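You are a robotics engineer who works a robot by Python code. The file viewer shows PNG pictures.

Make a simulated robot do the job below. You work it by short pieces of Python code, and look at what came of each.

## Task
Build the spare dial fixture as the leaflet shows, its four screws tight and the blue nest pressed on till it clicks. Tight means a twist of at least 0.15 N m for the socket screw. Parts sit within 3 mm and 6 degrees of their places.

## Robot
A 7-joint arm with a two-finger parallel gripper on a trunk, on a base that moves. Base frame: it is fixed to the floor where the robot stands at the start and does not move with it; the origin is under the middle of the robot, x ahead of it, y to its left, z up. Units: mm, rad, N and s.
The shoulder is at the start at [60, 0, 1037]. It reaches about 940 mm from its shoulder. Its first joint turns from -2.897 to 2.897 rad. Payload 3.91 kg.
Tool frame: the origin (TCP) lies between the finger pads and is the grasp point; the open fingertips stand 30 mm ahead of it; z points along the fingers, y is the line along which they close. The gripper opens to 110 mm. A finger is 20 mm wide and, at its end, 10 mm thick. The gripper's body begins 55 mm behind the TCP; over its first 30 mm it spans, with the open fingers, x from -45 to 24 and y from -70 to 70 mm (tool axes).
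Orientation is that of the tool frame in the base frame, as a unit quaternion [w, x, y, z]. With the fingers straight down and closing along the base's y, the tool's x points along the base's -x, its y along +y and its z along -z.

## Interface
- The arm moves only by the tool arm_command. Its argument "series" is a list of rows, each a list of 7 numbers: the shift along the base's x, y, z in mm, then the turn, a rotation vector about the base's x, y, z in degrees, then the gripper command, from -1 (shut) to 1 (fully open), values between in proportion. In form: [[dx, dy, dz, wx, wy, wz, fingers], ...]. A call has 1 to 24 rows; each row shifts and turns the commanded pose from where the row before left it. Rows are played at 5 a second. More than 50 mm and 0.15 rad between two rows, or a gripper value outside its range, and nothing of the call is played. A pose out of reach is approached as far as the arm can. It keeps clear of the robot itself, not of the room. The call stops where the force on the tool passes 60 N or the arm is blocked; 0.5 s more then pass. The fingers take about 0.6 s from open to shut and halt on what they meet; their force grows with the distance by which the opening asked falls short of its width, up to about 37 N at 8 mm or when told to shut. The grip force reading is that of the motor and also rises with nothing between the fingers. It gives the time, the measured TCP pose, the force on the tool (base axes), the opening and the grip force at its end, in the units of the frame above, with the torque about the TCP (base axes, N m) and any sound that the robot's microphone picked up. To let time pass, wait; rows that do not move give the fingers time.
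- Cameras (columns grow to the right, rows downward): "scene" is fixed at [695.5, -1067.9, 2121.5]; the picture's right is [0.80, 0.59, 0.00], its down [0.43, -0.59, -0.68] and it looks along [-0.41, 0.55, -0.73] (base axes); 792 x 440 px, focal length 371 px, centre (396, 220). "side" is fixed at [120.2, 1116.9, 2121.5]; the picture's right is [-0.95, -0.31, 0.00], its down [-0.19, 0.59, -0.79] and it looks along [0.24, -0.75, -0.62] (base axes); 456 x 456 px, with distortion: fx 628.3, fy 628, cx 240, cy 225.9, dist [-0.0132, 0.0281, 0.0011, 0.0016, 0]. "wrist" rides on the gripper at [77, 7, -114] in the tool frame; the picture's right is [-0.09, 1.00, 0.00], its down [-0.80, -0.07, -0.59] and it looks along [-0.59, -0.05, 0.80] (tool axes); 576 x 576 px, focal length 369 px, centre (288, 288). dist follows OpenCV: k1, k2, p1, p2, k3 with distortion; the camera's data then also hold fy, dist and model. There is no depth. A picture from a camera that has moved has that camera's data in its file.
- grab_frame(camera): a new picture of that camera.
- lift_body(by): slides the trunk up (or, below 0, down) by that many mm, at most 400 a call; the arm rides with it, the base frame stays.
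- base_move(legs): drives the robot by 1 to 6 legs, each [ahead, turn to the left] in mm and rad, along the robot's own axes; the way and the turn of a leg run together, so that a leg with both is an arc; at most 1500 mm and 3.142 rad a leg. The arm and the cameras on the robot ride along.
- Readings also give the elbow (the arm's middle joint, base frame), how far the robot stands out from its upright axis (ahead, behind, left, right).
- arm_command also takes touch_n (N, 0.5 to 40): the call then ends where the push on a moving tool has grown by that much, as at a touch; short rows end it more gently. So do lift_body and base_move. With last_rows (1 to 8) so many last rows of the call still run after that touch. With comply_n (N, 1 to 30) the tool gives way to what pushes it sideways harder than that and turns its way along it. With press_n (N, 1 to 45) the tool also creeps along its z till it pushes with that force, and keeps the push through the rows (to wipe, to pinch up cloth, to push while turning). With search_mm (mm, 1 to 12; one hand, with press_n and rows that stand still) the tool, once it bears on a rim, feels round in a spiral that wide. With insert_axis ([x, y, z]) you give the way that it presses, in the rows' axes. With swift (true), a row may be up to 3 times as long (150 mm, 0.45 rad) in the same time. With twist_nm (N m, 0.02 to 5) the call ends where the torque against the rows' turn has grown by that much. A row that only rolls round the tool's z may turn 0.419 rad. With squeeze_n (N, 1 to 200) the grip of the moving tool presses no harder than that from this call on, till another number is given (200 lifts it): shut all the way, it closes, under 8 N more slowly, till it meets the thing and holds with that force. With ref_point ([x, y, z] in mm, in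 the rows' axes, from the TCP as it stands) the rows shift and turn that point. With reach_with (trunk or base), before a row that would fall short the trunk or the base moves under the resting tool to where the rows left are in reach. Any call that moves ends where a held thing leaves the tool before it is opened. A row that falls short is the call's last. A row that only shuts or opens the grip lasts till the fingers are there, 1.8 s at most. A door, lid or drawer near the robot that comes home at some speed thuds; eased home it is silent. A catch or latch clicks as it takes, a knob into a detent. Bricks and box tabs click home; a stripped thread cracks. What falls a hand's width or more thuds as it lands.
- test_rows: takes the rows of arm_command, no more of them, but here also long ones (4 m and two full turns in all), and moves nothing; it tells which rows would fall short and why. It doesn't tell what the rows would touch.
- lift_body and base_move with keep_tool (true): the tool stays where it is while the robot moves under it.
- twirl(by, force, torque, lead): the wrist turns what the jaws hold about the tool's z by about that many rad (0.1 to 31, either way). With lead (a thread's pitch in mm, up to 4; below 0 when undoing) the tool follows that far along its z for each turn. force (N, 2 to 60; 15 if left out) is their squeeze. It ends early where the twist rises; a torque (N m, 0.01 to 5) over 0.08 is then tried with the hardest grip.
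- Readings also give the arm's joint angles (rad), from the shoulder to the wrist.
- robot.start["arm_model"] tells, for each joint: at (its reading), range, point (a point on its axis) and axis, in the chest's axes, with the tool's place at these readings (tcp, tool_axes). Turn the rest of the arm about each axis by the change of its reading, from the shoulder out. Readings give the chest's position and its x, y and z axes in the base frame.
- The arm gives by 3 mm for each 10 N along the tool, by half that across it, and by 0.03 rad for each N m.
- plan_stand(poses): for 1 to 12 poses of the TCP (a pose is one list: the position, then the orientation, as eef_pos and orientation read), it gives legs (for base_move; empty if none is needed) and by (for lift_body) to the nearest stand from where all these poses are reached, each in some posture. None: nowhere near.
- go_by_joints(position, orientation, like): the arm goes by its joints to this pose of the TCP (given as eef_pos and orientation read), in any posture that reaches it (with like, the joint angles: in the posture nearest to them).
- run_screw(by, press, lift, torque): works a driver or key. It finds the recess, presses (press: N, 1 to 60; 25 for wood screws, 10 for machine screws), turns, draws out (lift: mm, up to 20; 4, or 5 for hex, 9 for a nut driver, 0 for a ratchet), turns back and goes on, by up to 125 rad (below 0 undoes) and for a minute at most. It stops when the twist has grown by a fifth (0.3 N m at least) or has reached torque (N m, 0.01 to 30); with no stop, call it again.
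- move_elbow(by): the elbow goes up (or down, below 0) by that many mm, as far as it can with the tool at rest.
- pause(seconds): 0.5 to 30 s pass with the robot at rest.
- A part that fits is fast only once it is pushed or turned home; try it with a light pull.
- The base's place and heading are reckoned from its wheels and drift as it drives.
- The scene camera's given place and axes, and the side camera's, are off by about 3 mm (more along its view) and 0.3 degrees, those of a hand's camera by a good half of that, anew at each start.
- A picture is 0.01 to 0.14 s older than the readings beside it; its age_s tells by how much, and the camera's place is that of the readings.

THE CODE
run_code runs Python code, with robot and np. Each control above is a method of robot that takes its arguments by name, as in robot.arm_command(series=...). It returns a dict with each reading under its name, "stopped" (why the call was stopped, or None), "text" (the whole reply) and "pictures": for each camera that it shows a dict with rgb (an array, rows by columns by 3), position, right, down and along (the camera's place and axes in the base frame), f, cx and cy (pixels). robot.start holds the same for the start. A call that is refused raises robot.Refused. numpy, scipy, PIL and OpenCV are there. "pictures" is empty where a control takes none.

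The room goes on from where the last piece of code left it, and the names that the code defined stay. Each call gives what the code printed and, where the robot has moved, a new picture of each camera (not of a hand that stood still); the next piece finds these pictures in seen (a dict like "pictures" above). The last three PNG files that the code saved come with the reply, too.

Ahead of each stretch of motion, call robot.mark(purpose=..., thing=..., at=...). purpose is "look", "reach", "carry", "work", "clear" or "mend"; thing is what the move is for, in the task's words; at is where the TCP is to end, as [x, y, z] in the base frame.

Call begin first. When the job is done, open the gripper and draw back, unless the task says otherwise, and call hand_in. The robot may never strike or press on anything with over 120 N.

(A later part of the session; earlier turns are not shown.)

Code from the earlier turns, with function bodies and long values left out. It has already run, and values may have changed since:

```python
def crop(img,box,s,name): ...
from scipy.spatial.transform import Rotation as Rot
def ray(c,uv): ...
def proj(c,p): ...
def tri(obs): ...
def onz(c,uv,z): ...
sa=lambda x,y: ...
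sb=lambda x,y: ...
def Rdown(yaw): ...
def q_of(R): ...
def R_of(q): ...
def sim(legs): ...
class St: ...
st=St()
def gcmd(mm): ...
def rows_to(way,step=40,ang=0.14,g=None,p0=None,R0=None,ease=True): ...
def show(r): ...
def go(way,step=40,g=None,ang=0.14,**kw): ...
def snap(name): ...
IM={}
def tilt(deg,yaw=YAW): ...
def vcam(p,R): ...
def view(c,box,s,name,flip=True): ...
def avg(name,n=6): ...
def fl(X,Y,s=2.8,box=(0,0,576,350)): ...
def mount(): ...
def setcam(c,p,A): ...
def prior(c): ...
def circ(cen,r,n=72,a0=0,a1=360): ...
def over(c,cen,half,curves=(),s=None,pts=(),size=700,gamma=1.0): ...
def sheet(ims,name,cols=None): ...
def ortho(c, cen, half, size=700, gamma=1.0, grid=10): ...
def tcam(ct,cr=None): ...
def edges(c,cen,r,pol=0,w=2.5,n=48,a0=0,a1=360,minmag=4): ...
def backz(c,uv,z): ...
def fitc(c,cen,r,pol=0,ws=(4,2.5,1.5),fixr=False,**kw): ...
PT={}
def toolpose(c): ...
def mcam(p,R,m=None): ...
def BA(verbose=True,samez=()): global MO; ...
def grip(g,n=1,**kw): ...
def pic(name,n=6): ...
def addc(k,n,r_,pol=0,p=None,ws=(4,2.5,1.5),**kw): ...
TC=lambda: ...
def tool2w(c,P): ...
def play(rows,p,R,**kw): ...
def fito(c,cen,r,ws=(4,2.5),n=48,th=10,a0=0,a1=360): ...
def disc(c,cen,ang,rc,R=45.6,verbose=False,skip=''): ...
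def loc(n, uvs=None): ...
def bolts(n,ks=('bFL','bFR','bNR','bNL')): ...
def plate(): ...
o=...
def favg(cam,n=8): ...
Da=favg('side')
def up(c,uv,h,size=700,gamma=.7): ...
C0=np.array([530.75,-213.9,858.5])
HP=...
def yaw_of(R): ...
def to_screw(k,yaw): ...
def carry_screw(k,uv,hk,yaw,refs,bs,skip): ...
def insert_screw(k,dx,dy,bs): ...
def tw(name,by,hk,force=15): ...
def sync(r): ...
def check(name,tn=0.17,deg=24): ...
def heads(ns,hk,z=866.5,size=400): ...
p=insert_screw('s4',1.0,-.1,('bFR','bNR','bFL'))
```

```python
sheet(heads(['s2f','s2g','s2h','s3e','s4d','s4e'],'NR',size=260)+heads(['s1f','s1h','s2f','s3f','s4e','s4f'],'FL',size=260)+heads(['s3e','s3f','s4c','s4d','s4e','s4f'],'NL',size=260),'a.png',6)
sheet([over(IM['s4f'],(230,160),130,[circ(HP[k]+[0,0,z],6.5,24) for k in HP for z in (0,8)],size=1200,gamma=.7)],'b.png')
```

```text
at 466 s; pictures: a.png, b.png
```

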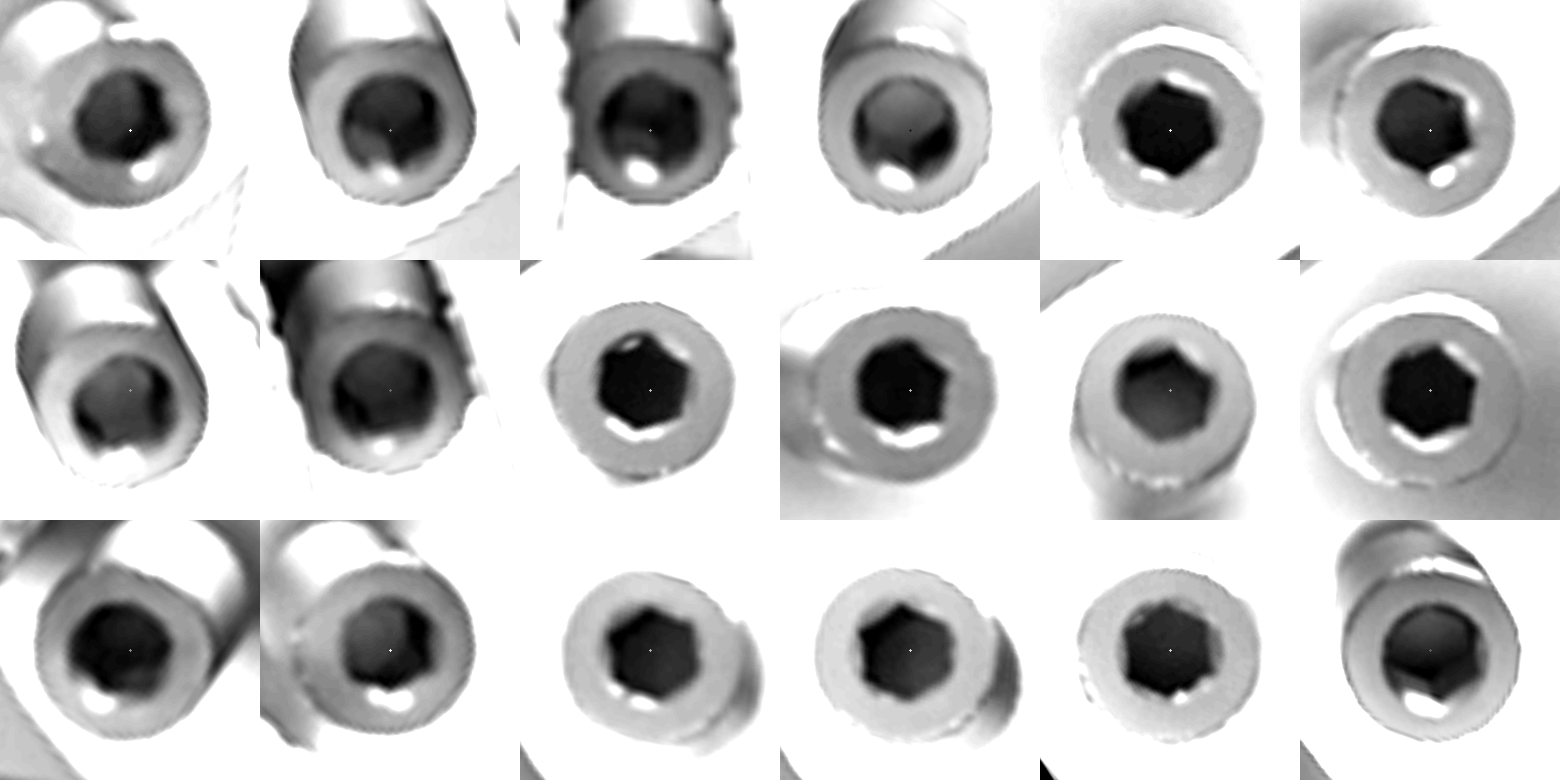

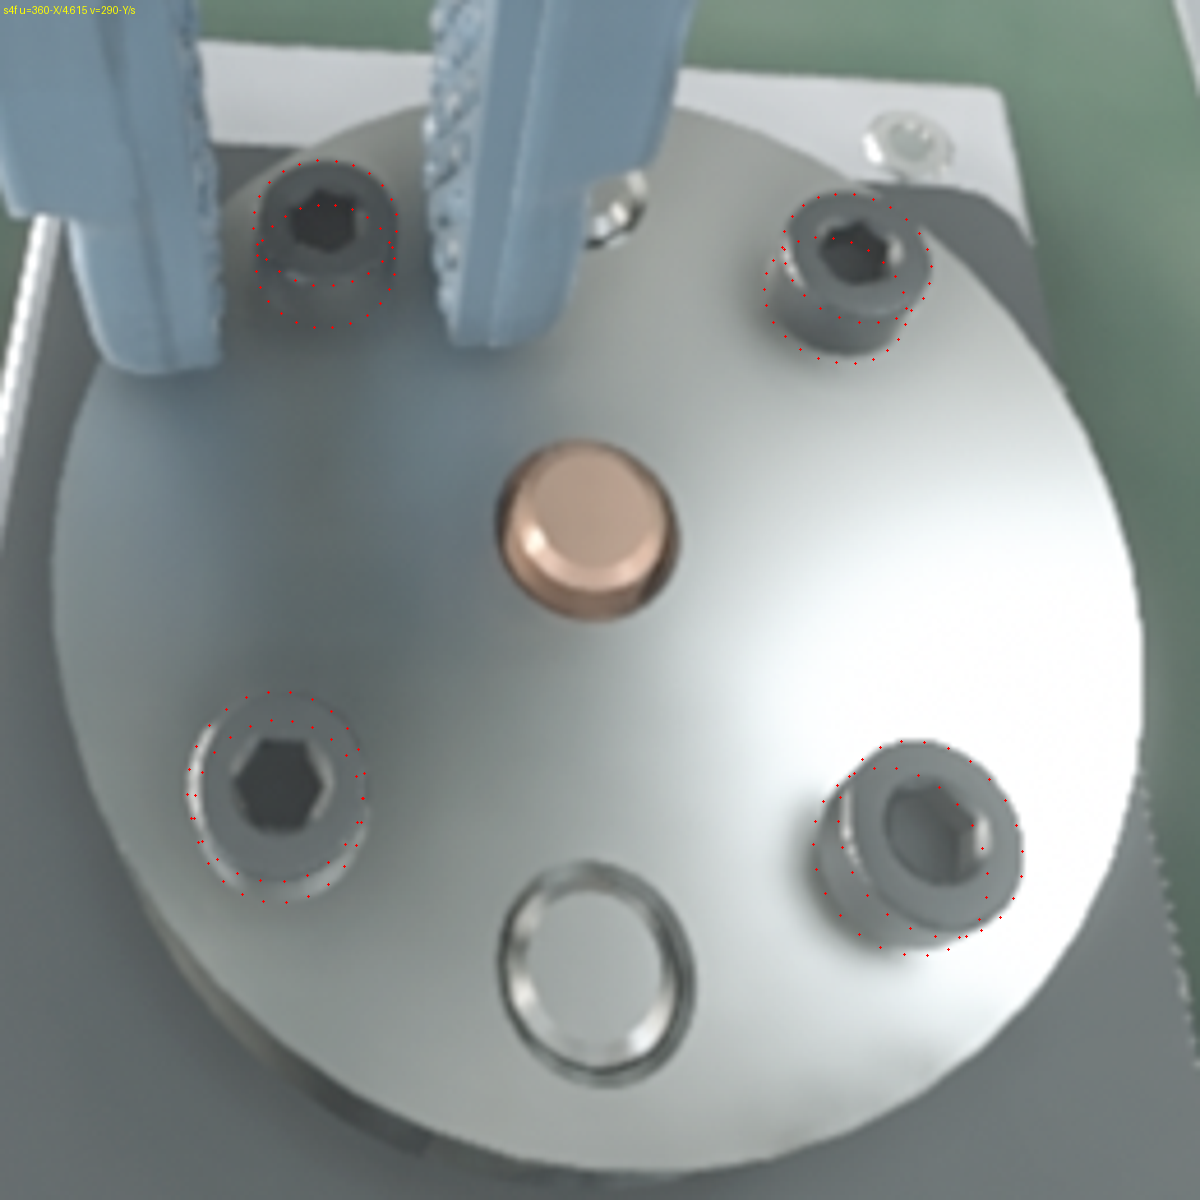

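```python
h=HP['NR'];st.p=IM['s4f']['tp'][0].copy();p=st.p.copy()
robot.mark(purpose="reach",thing="socket screw",at=[h[0],h[1],890])
go([((p[0],p[1],902),tilt(0,-85),12),((p[0]-10,p[1]+2,906),tilt(0,-78),20),((h[0]+8,h[1]-1,906),tilt(0,-62),15),((h[0],h[1],902),tilt(0,-58),10),((h[0],h[1],889.8),tilt(0,-58),6)],g=gcmd(22))
c=pic('s2i');bolts('s2i',('bFL',));print(tool2w(c,[0,0,26.]),h)
sheet([over(c,(289,215),55,[circ(h+[0,0,8.2],6.5,36)],size=800,gamma=.7)],'a.png')
```

```text
t 467.7 pos [ 504.1 -232.5  889.3] yaw -58.15 zax [ 0.2  -0.11] F [0.3, 0.5, -0.2] T [-0.01, -0.01, -0.01] gap 22.7 gf 0.0 stop None
    joint angles: [-0.419, 0.251, -0.29, 2.482, 0.169, 0.421, 0.824]
    joints allow a turn about the tool's z of: [3.142, -5.236]
   bFL s2i [ 590.83 -154.43  816.32] r 5.09 res 0.08 n 41
s2i true [ 503.25 -233.07  889.  ] corr [-0.39 -0.15 -0.26 -0.01  0.01  0.  ] res {'bFL': 0.1} true-cmd [ 0.13 -0.22 -0.8 ]
[ 503.32 -233.13  863.  ] [ 503.13 -232.85  858.5 ]
at 468 s; pictures: scene, wrist, side, a.png
```

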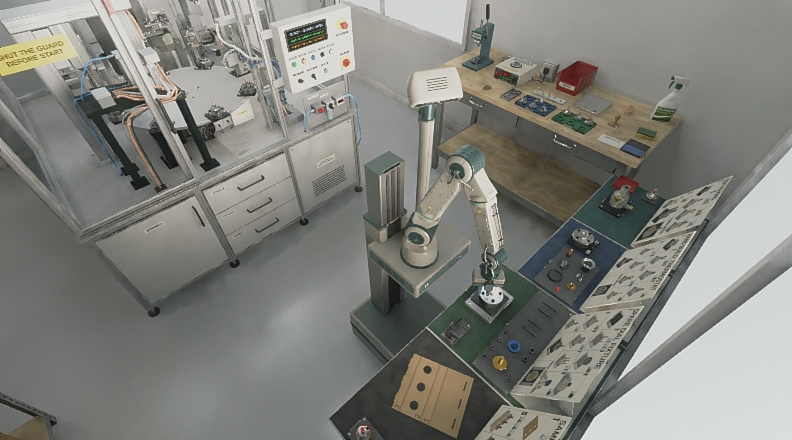

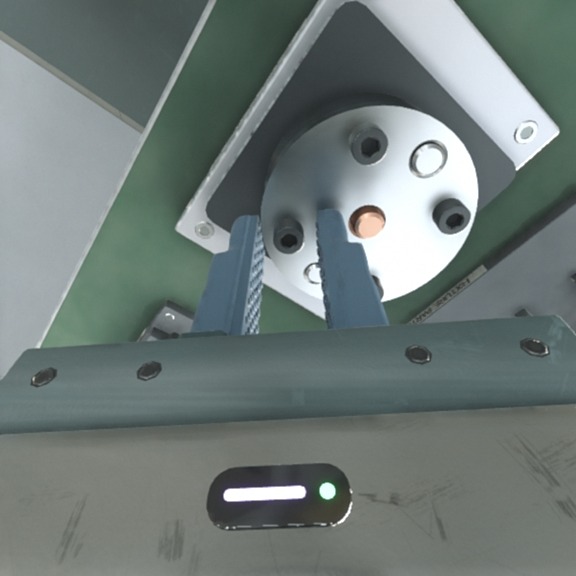

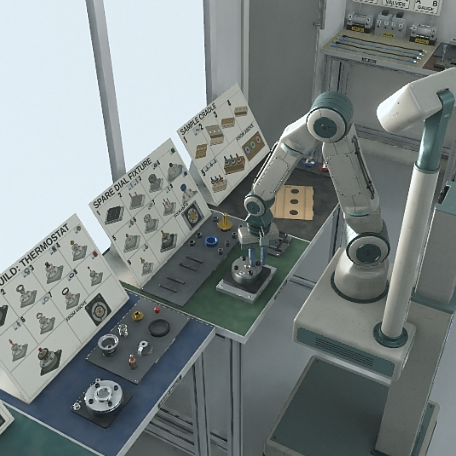

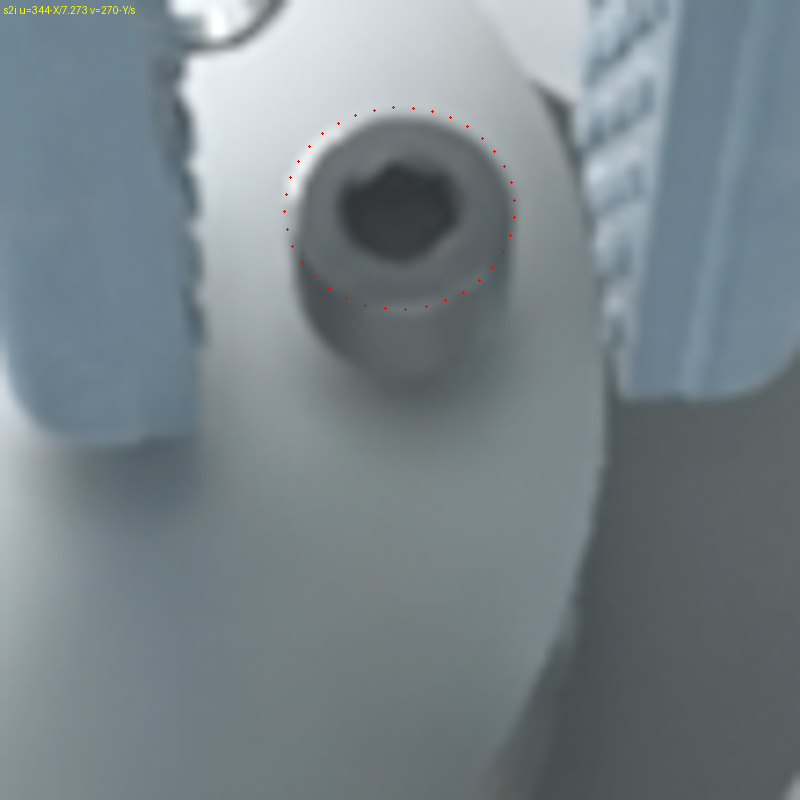

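```python
robot.mark(purpose="work",thing="socket screw",at=[h[0],h[1],890])
grip(-1,squeeze_n=200)
r=go([(st.p,tilt(0,-58-64))],ang=0.14,twist_nm=0.19)
c=pic('s2j')
sheet(heads(['s4e','s2i','s2j'],'NR'),'a.png')
```

```text
t 468.3 pos [ 503.9 -232.5  889.4] yaw -58.15 zax [ 0.2  -0.11] F [0.0, -0.8, -0.1] T [0.05, -0.11, -0.02] gap 11.2 gf 37.2 stop None
    mean force: [-0.43, -0.28, 0.37]
    joint angles: [-0.419, 0.25, -0.29, 2.482, 0.169, 0.422, 0.826]
    joints allow a turn about the tool's z of: [3.142, -5.236]
t 469.2 pos [ 503.7 -232.4  889.4] yaw -64.42 zax [-0.03 -0.26] F [-0.8, -0.5, 0.0] T [-0.01, 0.07, -0.03] gap 11.7 gf 37.3 stop stopped in row 3: the torque grew by the amount asked; the commanded pose is now the measured one
    joint angles: [-0.442, 0.251, -0.314, 2.482, 0.183, 0.424, 0.923]
    joints allow a turn about the tool's z of: [3.142, -5.236]
    stopped in row 3: the torque grew by the amount asked; the commanded pose is now the measured one
at 469 s; pictures: scene, wrist, side, a.png
```

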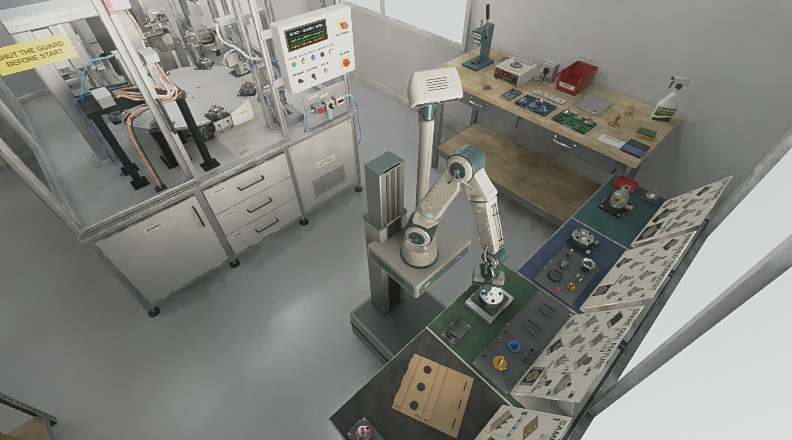

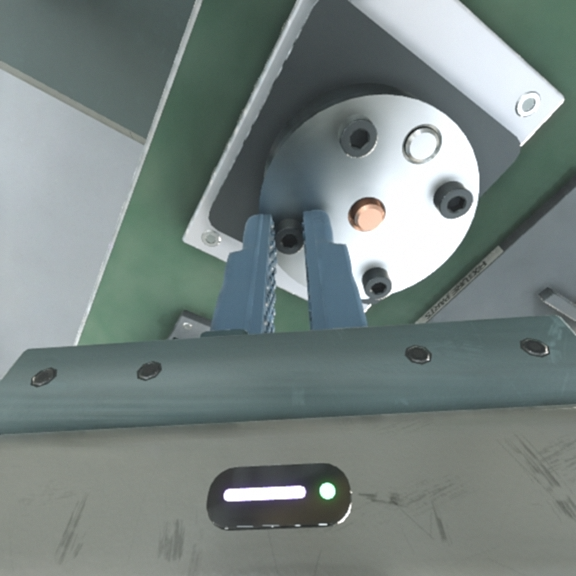

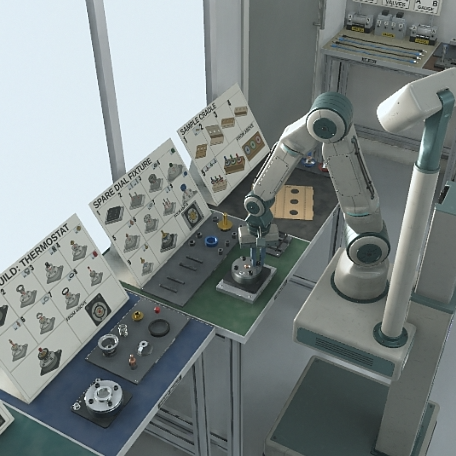

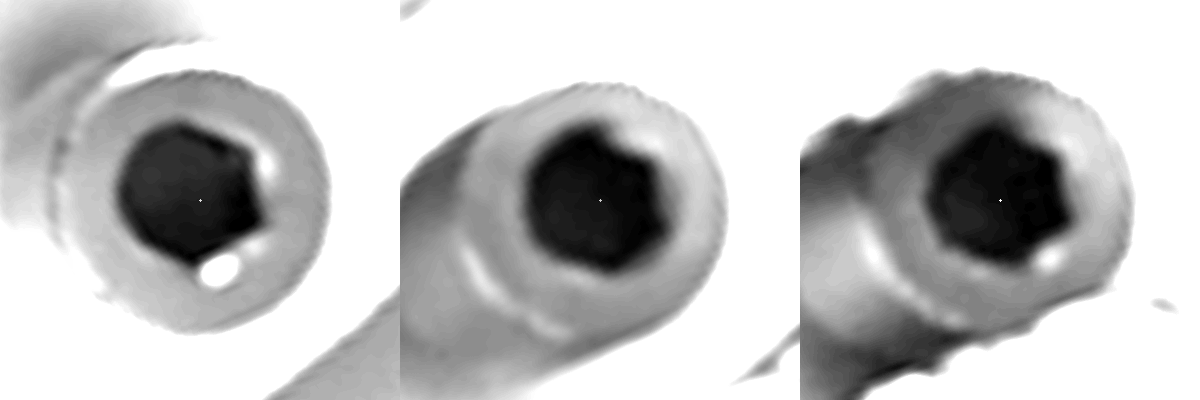

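```python
sync(st.r);st.g=-1
r=go([(st.p,Rot.from_euler('z',-1.5,degrees=True)*st.R)],ang=0.14)
r=go([(st.p,Rot.from_euler('z',-32,degrees=True)*st.R)],ang=0.14)
c=pic('s2k')
sheet(heads(['s2i','s2j','s2k','s4f'],'NR'),'a.png')
```

```text
t 469.2 pos [ 503.7 -232.4  889.4] yaw -64.42 zax [-0.03 -0.26] F [-0.8, -0.5, 0.0] T [-0.01, 0.07, -0.03] gap 11.7 gf 37.3 stop stopped in row 3: the torque grew by the amount asked; the commanded pose is now the measured one
    joint angles: [-0.442, 0.251, -0.314, 2.482, 0.183, 0.424, 0.923]
    joints allow a turn about the tool's z of: [3.142, -5.236]
    stopped in row 3: the torque grew by the amount asked; the commanded pose is now the measured one
t 469.7 pos [ 503.7 -232.3  889.4] yaw -65.50 zax [ 0.03 -0.16] F [-0.6, -2.4, 0.1] T [-0.05, 0.03, 0.19] gap 11.7 gf 36.9 stop None
    joint angles: [-0.447, 0.253, -0.319, 2.482, 0.185, 0.424, 0.941]
    joints allow a turn about the tool's z of: [2.967, -5.236]
t 470.8 pos [ 503.9 -232.7  889.5] yaw -98.11 zax [-0.26 -0.23] F [-1.4, 0.8, -0.3] T [0.04, 0.01, 0.07] gap 11.9 gf 36.8 stop None
    joint angles: [-0.565, 0.267, -0.452, 2.478, 0.271, 0.438, 1.422]
    joints allow a turn about the tool's z of: [2.443, -5.934]
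at 471 s; pictures: scene, wrist, side, a.png
```

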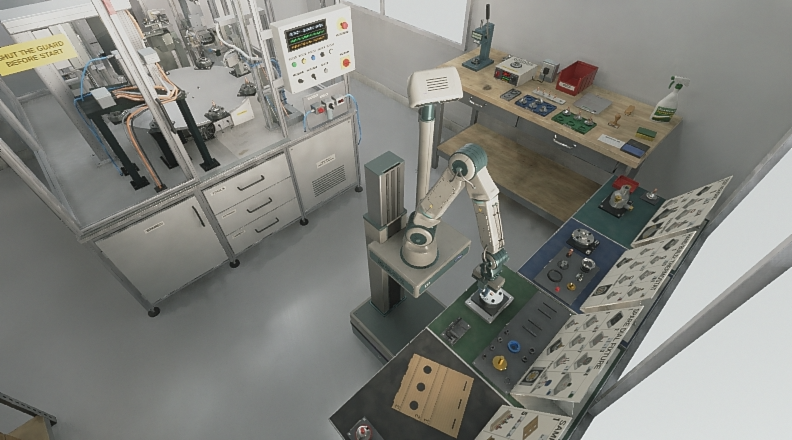

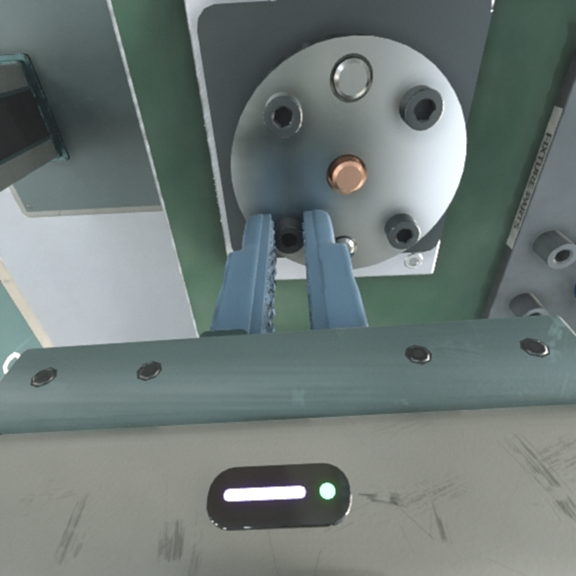

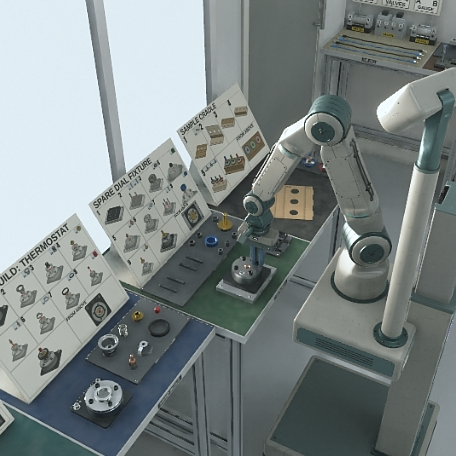

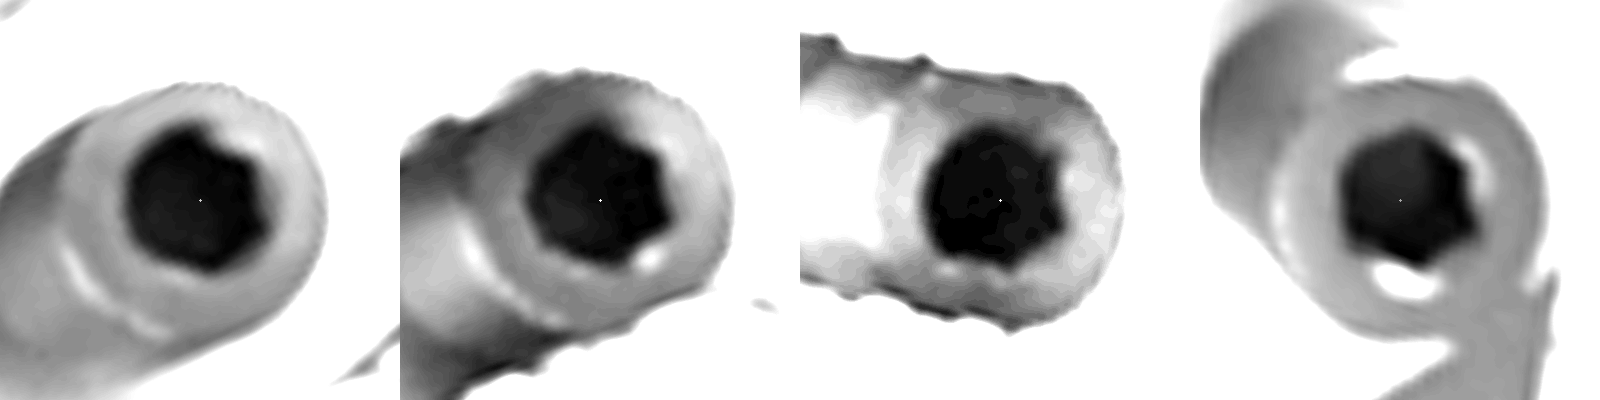

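```python
robot.mark(purpose="clear",thing="socket screw",at=[503,-233,906])
grip(gcmd(22))
b=PT['blue'];R8=tilt(0,-100.5);p=st.p.copy()
r1,p,R=rows_to([((p[0],p[1],906),R8,17)])
robot.mark(purpose="reach",thing="blue nest",at=[b[0],b[1],840.5])
r2,p,R=rows_to([((525,-245,914),R8,30),((600,-288,910),R8,40),((680,-333,888),R8,35),((b[0]+.3,b[1]+.3,866),R8,13)],g=gcmd(58),p0=p,R0=R)
play(r1+r2,p,R);c=pic('n1')
f=addc('blue','n1',21.7);p=loc('n1');f=fitc(c,b,21.7);print(f[:4],tool2w(c,[0,0,25.]))
sheet([over(c,(289,210),65,[circ(f[0],21.7),circ(f[0]-[0,0,15.3],21.7),circ(f[0],15),circ(f[0]-[0,0,9],6,24)],size=900,gamma=.8)],'a.png')
o={}
for n in ['s2f','s2g','s2h','s3e','s4c','s4d','s4e','s4f','s1c','s1d','cov5']:
    g=fitc(IM[n],[530.8,-213.9,861.5],5.1,0,ws=(2,1.2,1.0));o[n]=proj(IM[n],g[0]);print(n,g[:3])
print(tri([(IM[n],uv) for n,uv in o.items()]))
```

```text
t 471.4 pos [ 504.1 -232.7  889.5] yaw -98.27 zax [-0.17 -0.15] F [0.6, 0.2, 1.3] T [0.0, -0.03, 0.02] gap 22.0 gf 0.0 stop None
    mean force: [-1.16, 0.52, 0.99]
    joint angles: [-0.567, 0.267, -0.452, 2.478, 0.271, 0.438, 1.424]
    joints allow a turn about the tool's z of: [2.443, -5.934]
t 473.9 pos [ 691.4 -338.4  865.6] yaw -100.71 zax [0.1  0.23] F [-0.3, -1.3, 0.5] T [0.02, -0.02, 0.01] gap 57.7 gf 0.0 stop None
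    joint angles: [-0.246, 0.679, -0.401, 1.827, 0.389, 0.712, 1.213]
    joints allow a turn about the tool's z of: [2.269, -5.411]
none blue n1
Traceback (most recent call last):
  File "code68", line 9, in <module>
    f=addc('blue','n1',21.7);p=loc('n1');f=fitc(c,b,21.7);print(f[:4],tool2w(c,[0,0,25.]))
                               ~~~^^^^^^
  File "code28", line 9, in loc
    s=least_squares(lambda d:np.r_[d/[.5,.5,.5,.06,.06,.06],((proj(mcam(*ps(d)),Pw)-uv)/.35).ravel()],np.zeros(6),loss='soft_l1',f_scale=2)
  File "code28", line 9, in <lambda>
    s=least_squares(lambda d:np.r_[d/[.5,.5,.5,.06,.06,.06],((proj(mcam(*ps(d)),Pw)-uv)/.35).ravel()],np.zeros(6),loss='soft_l1',f_scale=2)
                                                              ~~~~^^^^^^^^^^^^^^^^^
  File "code2", line 12, in proj
    q=np.atleast_2d(p)-np.array(c['position'])
      ~~~~~~~~~~~~~~~~^~~~~~~~~~~~~~~~~~~~~~~~
ValueError: operands could not be broadcast together with shapes (1,0) (3,)
at 474 s; pictures: scene, wrist, side
```

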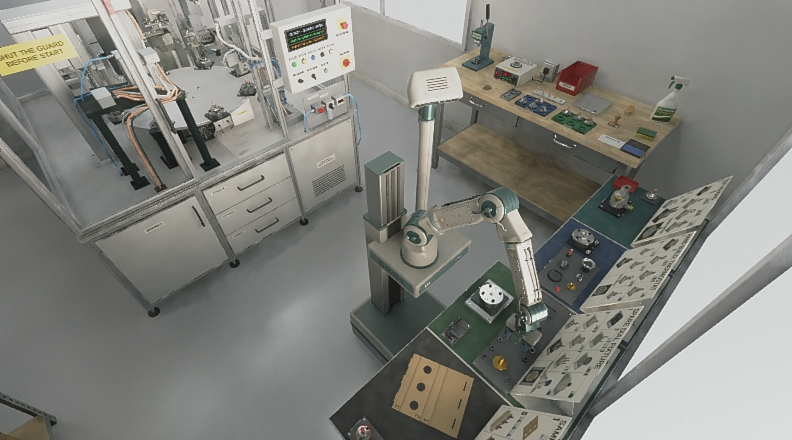

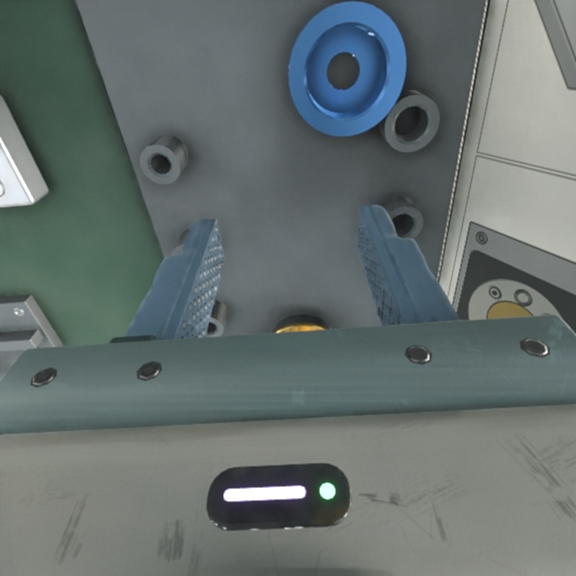

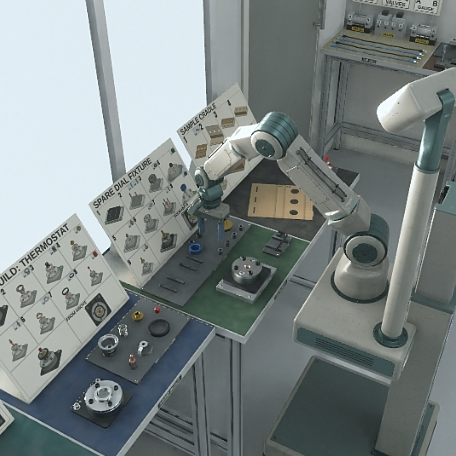

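```python
c=IM['n1']
b0=onz(c,(348,70),821.3);f=fitc(c,b0,21.7,ws=(6,4,2,1.5));print(b0,f[:4],'moved',f[0]-PT['blue'])
print('old place in s4f',proj(IM['s4f'],PT['blue']),'s2k',proj(IM['s2k'],PT['blue']))
print('holderA',fitc(c,[749.8,-314.7,818],10.5,ws=(3,2,1.5))[:4])
S1=favg('scene',4);D1=favg('side',4)
sheet([over(c,(350,90),90,[circ(f[0],21.7),circ(f[0]-[0,0,15.3],21.7),circ(f[0],15),circ(f[0]-[0,0,9],6,24),circ([749.8,-314.7,818],10.5,36)],size=900,gamma=.8)],'a.png')
sheet([up(Da,(215,255),70,800,.8),up(D1,(215,255),70,800,.8)],'b.png')
sheet([over(IM['s4f'],PT['blue'],50,[circ(PT['blue'],21.7)],size=500),over(IM['s2k'],(540,290),50,[circ(PT['blue'],21.7)],size=500),over(c,PT['goldD'],50,[circ(PT['goldD'],25)],size=500)],'c.png')
```

```text
[ 727.89 -287.73  821.3 ] (array([ 727.22, -289.27,  821.3 ]), np.float64(21.57631293117614), 0.03742690710370411, 45) moved [36.17 50.19 -0.04]
old place in s4f [523.36 317.53] s2k [628.14 292.06]
holderA (array([ 749.78, -314.19,  818.  ]), np.float64(10.95928169630095), 0.058684536952192445, 45)
at 474 s; pictures: a.png, b.png, c.png
```

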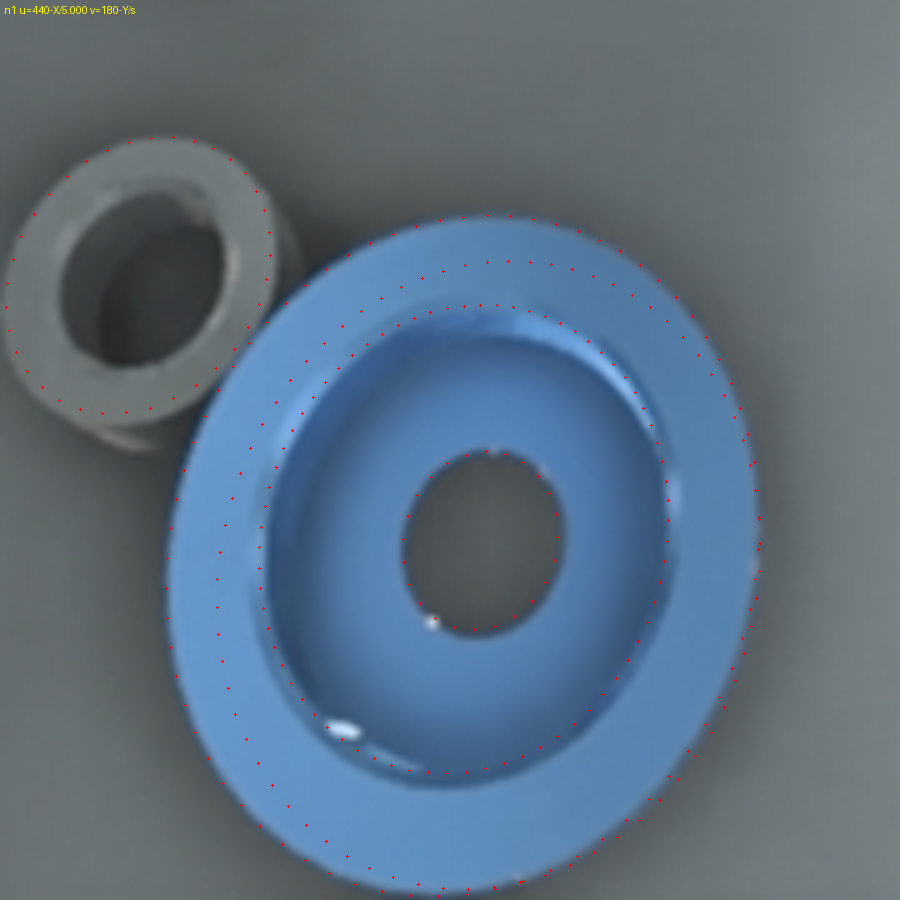

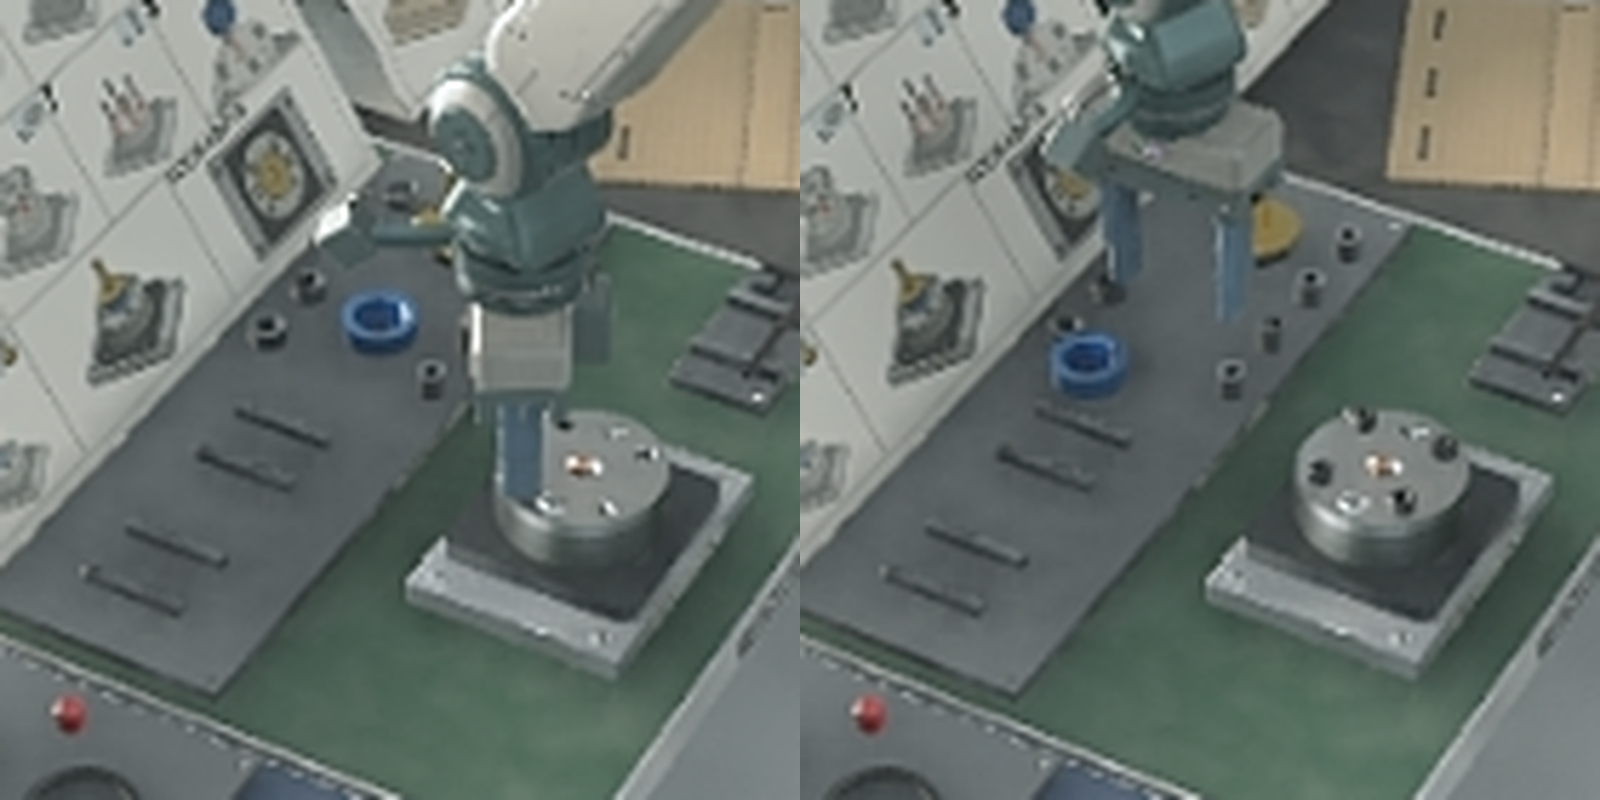

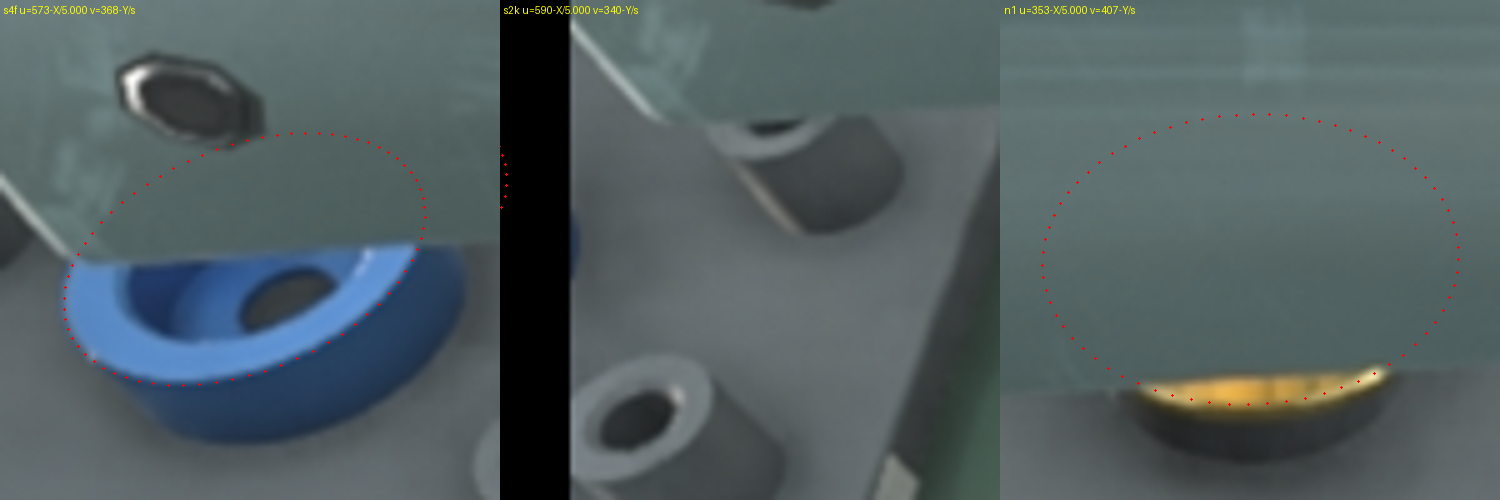

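```python
b=f[0].copy();R9=tilt(0,-70)
robot.mark(purpose="reach",thing="blue nest",at=[b[0],b[1],840.5])
go([((b[0],b[1]-.4,864),R9,18)])
c=pic('n2');f=fitc(c,b,21.6);ax=tool2w(c,[0,0,25.]);print(f[:4],ax,c['tp'][0])
sheet([over(c,(289,210),65,[circ(f[0],21.6),circ(f[0]-[0,0,15.3],21.6),circ(f[0],15),circ(f[0]-[0,0,9],6,24)],size=900,gamma=.8)],'a.png')
o={}
for n in ['s2f','s2g','s2h','s3e','s4c','s4d','s4e','s4f','s1c','s1d','cov5']:
    g=fitc(IM[n],[530.8,-213.9,861.5],5.1,0,ws=(2,1.2,1.0));o[n]=proj(IM[n],g[0]);print(n,g[:3])
print(tri([(IM[n],uv) for n,uv in o.items()]))
```

```text
t 475.1 pos [ 727.9 -290.1  863.9] yaw -70.05 zax [-0.09  0.07] F [-0.2, -0.1, -0.5] T [0.01, -0.04, 0.01] gap 57.7 gf 0.0 stop None
    joint angles: [-0.248, 0.714, -0.271, 1.719, 0.26, 0.745, 0.897]
    joints allow a turn about the tool's z of: [2.618, -4.887]
(array([ 727.11, -290.02,  821.3 ]), np.float64(21.59226981682232), 0.05122518475801385, 48) [ 727.4  -290.5   839.13] [ 727.45 -290.5   864.13]
s2f (array([ 531.19, -213.76,  861.5 ]), np.float64(4.830565385331569), 0.05001430793117123)
s2g (array([ 530.25, -213.93,  861.5 ]), np.float64(5.206122434557047), 0.0914607379140362)
s2h (array([ 530.86, -213.84,  861.5 ]), np.float64(5.571579110449638), 0.08503574113869394)
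s3e (array([ 530.59, -213.52,  861.5 ]), np.float64(5.508312656705111), 0.1006751776313557)
s4c (array([ 530.62, -213.5 ,  861.5 ]), np.float64(5.769734138224933), 0.13356785531686421)
s4d (array([ 531.18, -213.44,  861.5 ]), np.float64(5.761602431923951), 0.10373195141552394)
s4e (array([ 531.42, -214.27,  861.5 ]), np.float64(5.290699616681196), 0.07451303526508202)
s4f (array([ 530.13, -214.57,  861.5 ]), np.float64(4.937397215621353), 0.04218485351958634)
s1c (array([ 530.44, -213.44,  861.5 ]), np.float64(5.661897627149639), 0.10147048292320804)
s1d (array([ 531.45, -213.85,  861.5 ]), np.float64(4.80080495026982), 0.05550667599798231)
cov5 (array([ 530.94, -213.74,  861.5 ]), np.float64(5.811957652758699), 0.11183459499389503)
(array([ 530.79, -213.72,  862.28]), [0.51, 0.32, 0.39, 0.11, 0.42, 0.25, 0.6, 0.7, 0.66, 0.41, 0.26])
at 475 s; pictures: scene, wrist, side, a.png
```

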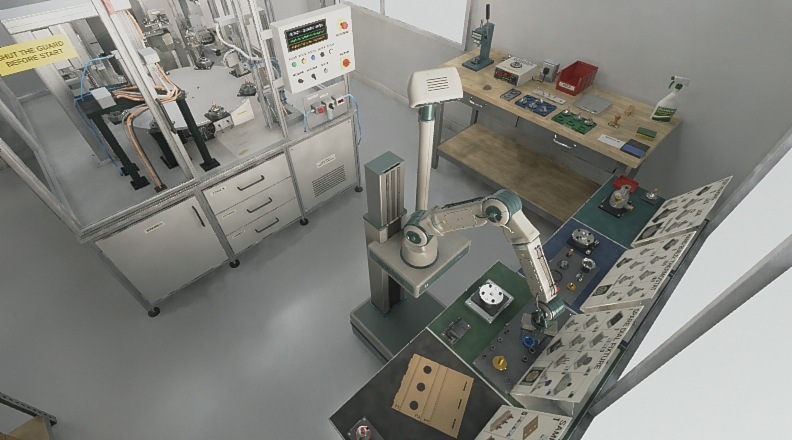

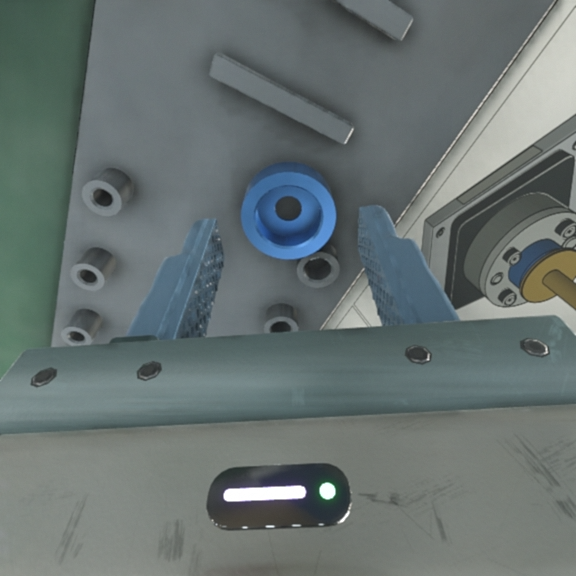

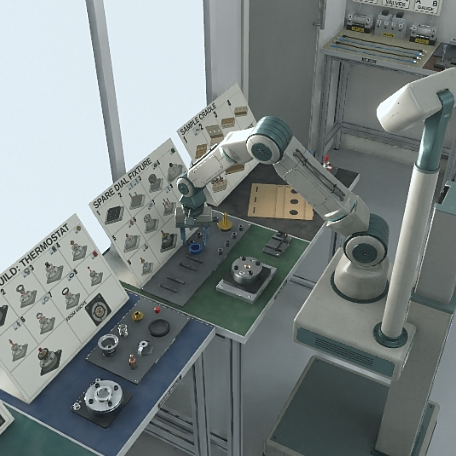

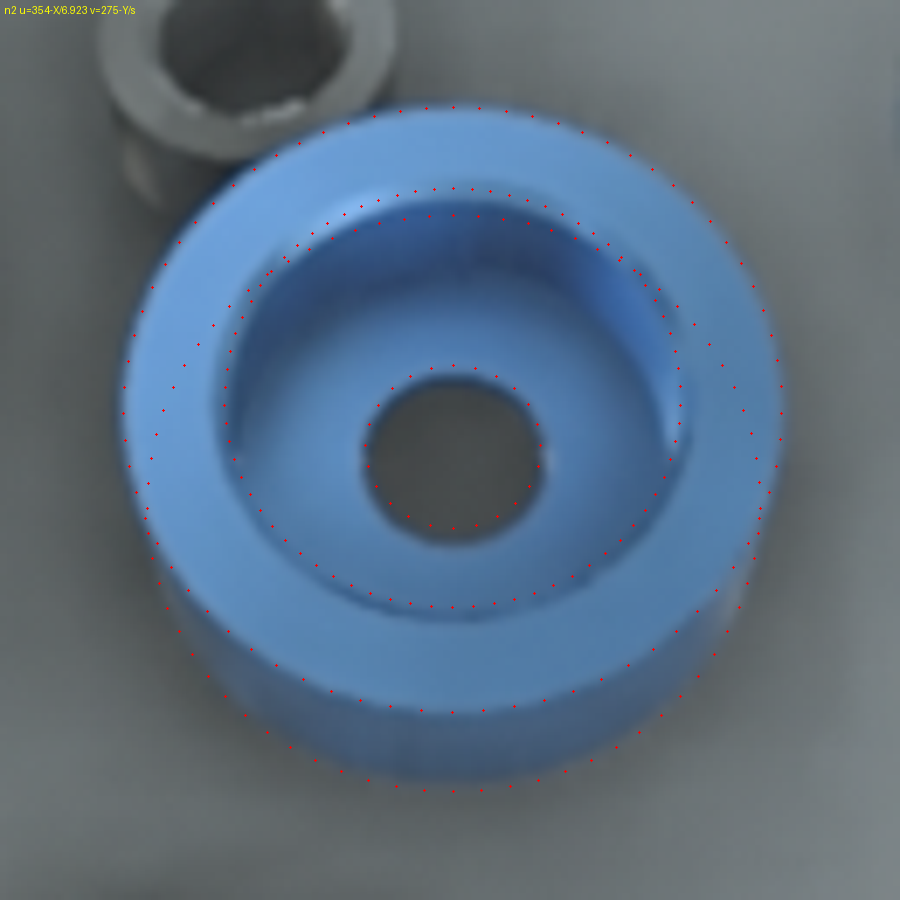

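```python
x,y=st.p[0]-.5,st.p[1]+.2
go([((x,y,840.5),R9,10)])
r=grip(-1);c0=pic('n3')
if 40<r['finger_gap']<45:
    robot.mark(purpose="carry",thing="blue nest",at=[530.8,-213.7,893.5])
    go([((x,y,860),R9,10),((x-22,y+8,897),tilt(0,-74),24),((548,-221,918),tilt(0,-98),40),((530.6,-213.8,904),R8,12)])
    c=pic('n4')
    for k in ('bFL','bFR','bNR','bNL'): print(k,proj(c,PT[k]))
    view(c,(0,0,576,350),2.8,'a.png')
```

```text
t 476.1 pos [ 726.9 -289.2  840.7] yaw -70.21 zax [-0.09  0.07] F [0.8, 0.2, 0.2] T [-0.03, -0.01, 0.02] gap 57.7 gf 0.0 stop None
    joint angles: [-0.237, 0.754, -0.257, 1.726, 0.274, 0.7, 0.888]
    joints allow a turn about the tool's z of: [2.618, -4.887]
t 477.1 pos [ 726.4 -289.3  840.4] yaw -70.21 zax [0.13 0.19] F [-0.3, -0.2, -0.5] T [0.02, 0.02, 0.03] gap 41.6 gf 37.2 stop None
    mean force: [0.11, -0.16, -0.05]
    joint angles: [-0.236, 0.752, -0.255, 1.73, 0.278, 0.693, 0.885]
    joints allow a turn about the tool's z of: [2.618, -4.887]
t 479.7 pos [ 530.  -213.5  906.3] yaw -100.30 zax [0.34 0.13] F [0.5, 0.1, 0.4] T [0.02, -0.01, 0.02] gap 41.6 gf 37.1 stop None
    joint angles: [-0.627, 0.269, -0.457, 2.396, 0.243, 0.51, 1.55]
    joints allow a turn about the tool's z of: [2.269, -5.934]
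bFL [383.6   23.34]
bFR [370.09 277.62]
bNR [227.37 288.44]
bNL [171.83  45.65]
at 480 s; pictures: scene, wrist, side, a.png
```

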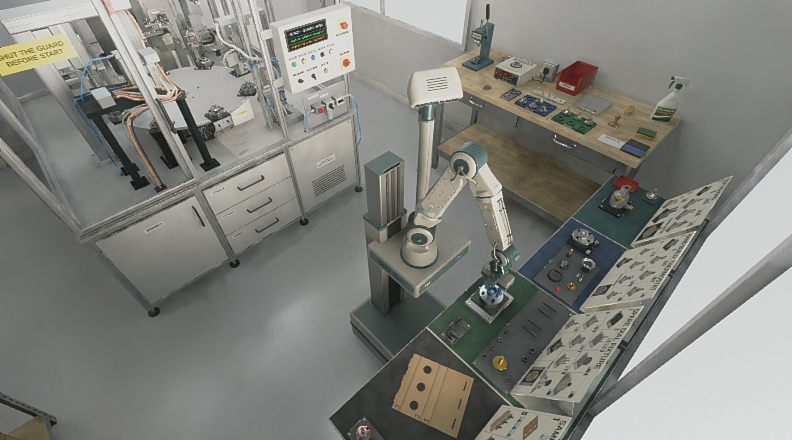

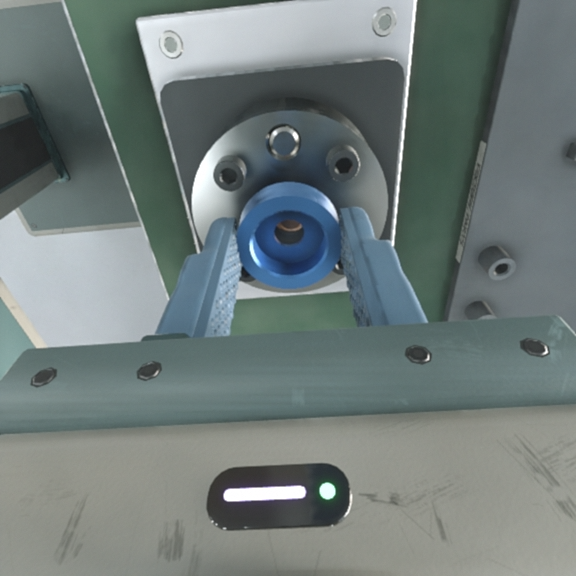

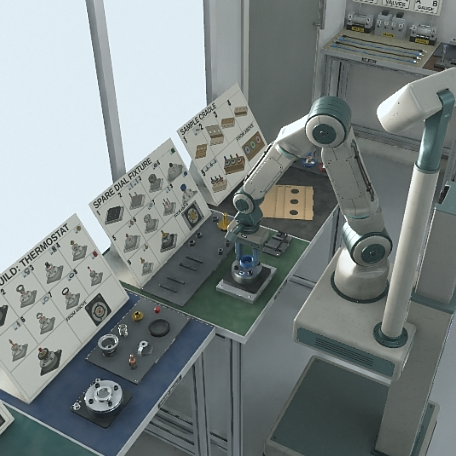

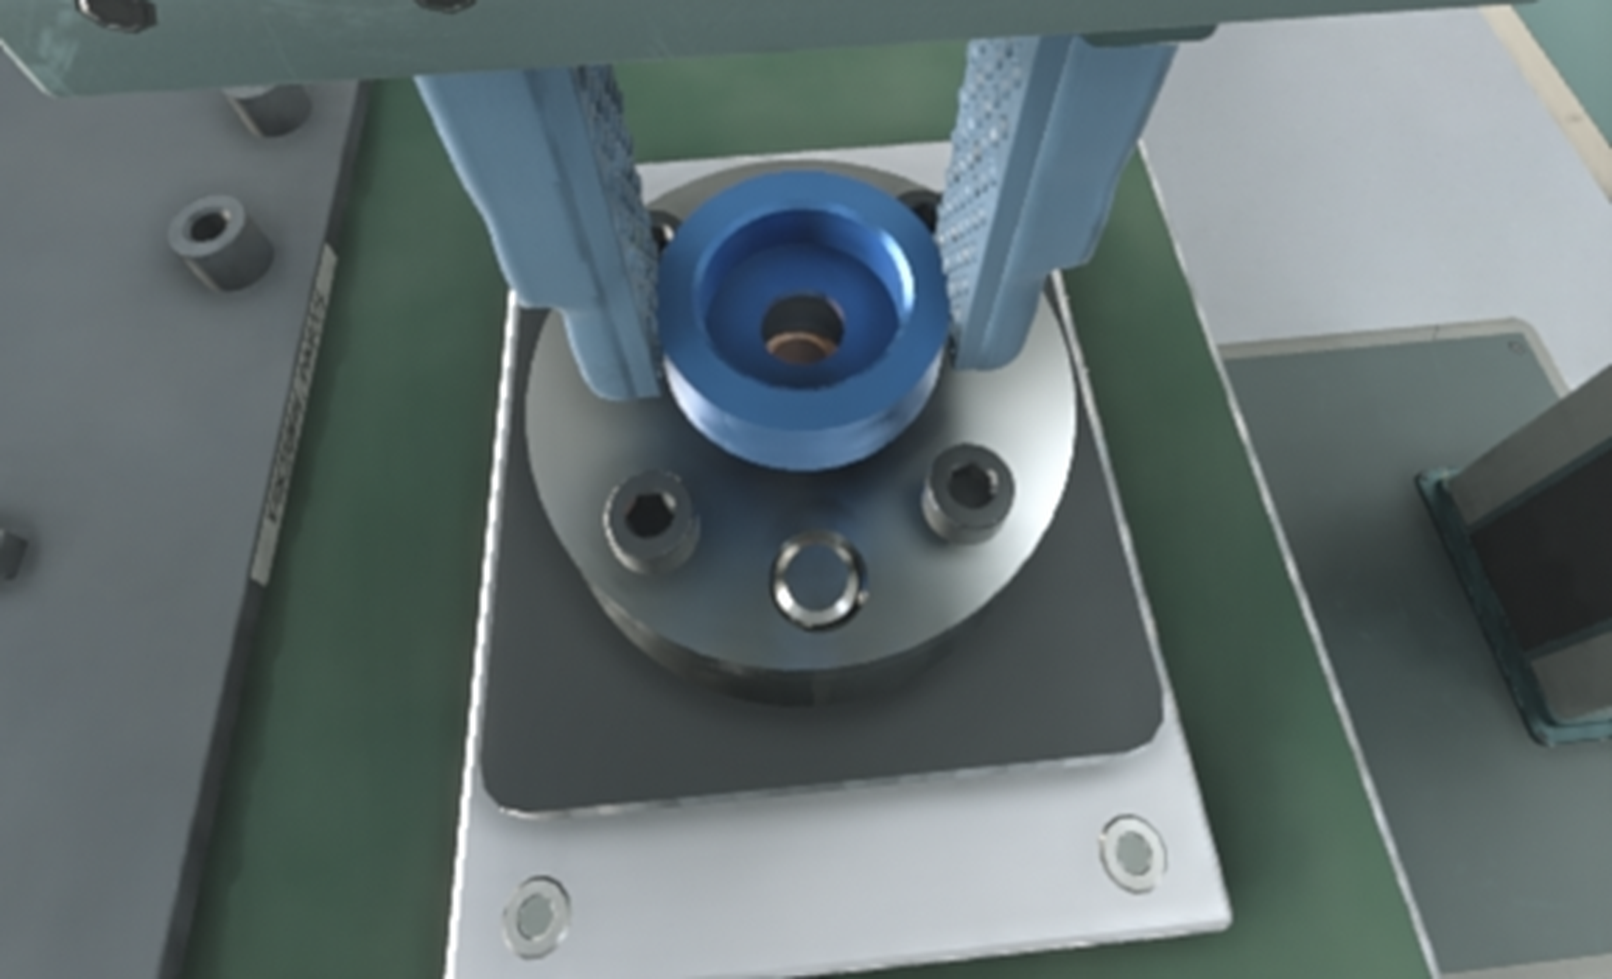

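```python
p=loc('n4',{'bFL':fl(537,917),'bNL':fl(1133,853)});p3=IM['n3']['tp'][0];print(p3)
zt=821.3+p[2]-p3[2]
for z in (zt-1,zt,zt+1): print(fitc(c,[p[0],p[1],z],21.6,ws=(3,2,1.5))[:4])
f=fitc(c,[p[0],p[1],zt],21.6,ws=(3,2,1.5))
print('cover',fitc(c,C0,45.1,ws=(3,2,1.5))[:4])
sheet([over(c,(289,230),60,[circ(f[0],21.6),circ(f[0]-[0,0,14.5],21.6),circ(f[0]-[0,0,11.5],6.3,24),circ([530.8,-213.75,862],5,24)],size=1000,gamma=.7)],'a.png')
```

```text
n4 true [ 529.6  -213.59  905.97] corr [-0.11 -0.19 -0.49 -0.01  0.   -0.02] res {'bFL': 0.3, 'bNL': 0.3} true-cmd [-1.    0.21  1.97]
[ 726.17 -289.92  840.85]
(array([ 529.5 , -214.49,  885.42]), np.float64(21.680836048241282), 0.08570093799070122, 41)
(array([ 529.64, -213.94,  886.42]), np.float64(21.519931427249556), 0.07202565625081014, 40)
(array([ 529.78, -213.38,  887.42]), np.float64(21.353095580099772), 0.07843687901905305, 40)
cover (array([ 530.42, -213.75,  858.5 ]), np.float64(45.19417210769894), 0.08376968765973203, 40)
at 480 s; pictures: a.png
```

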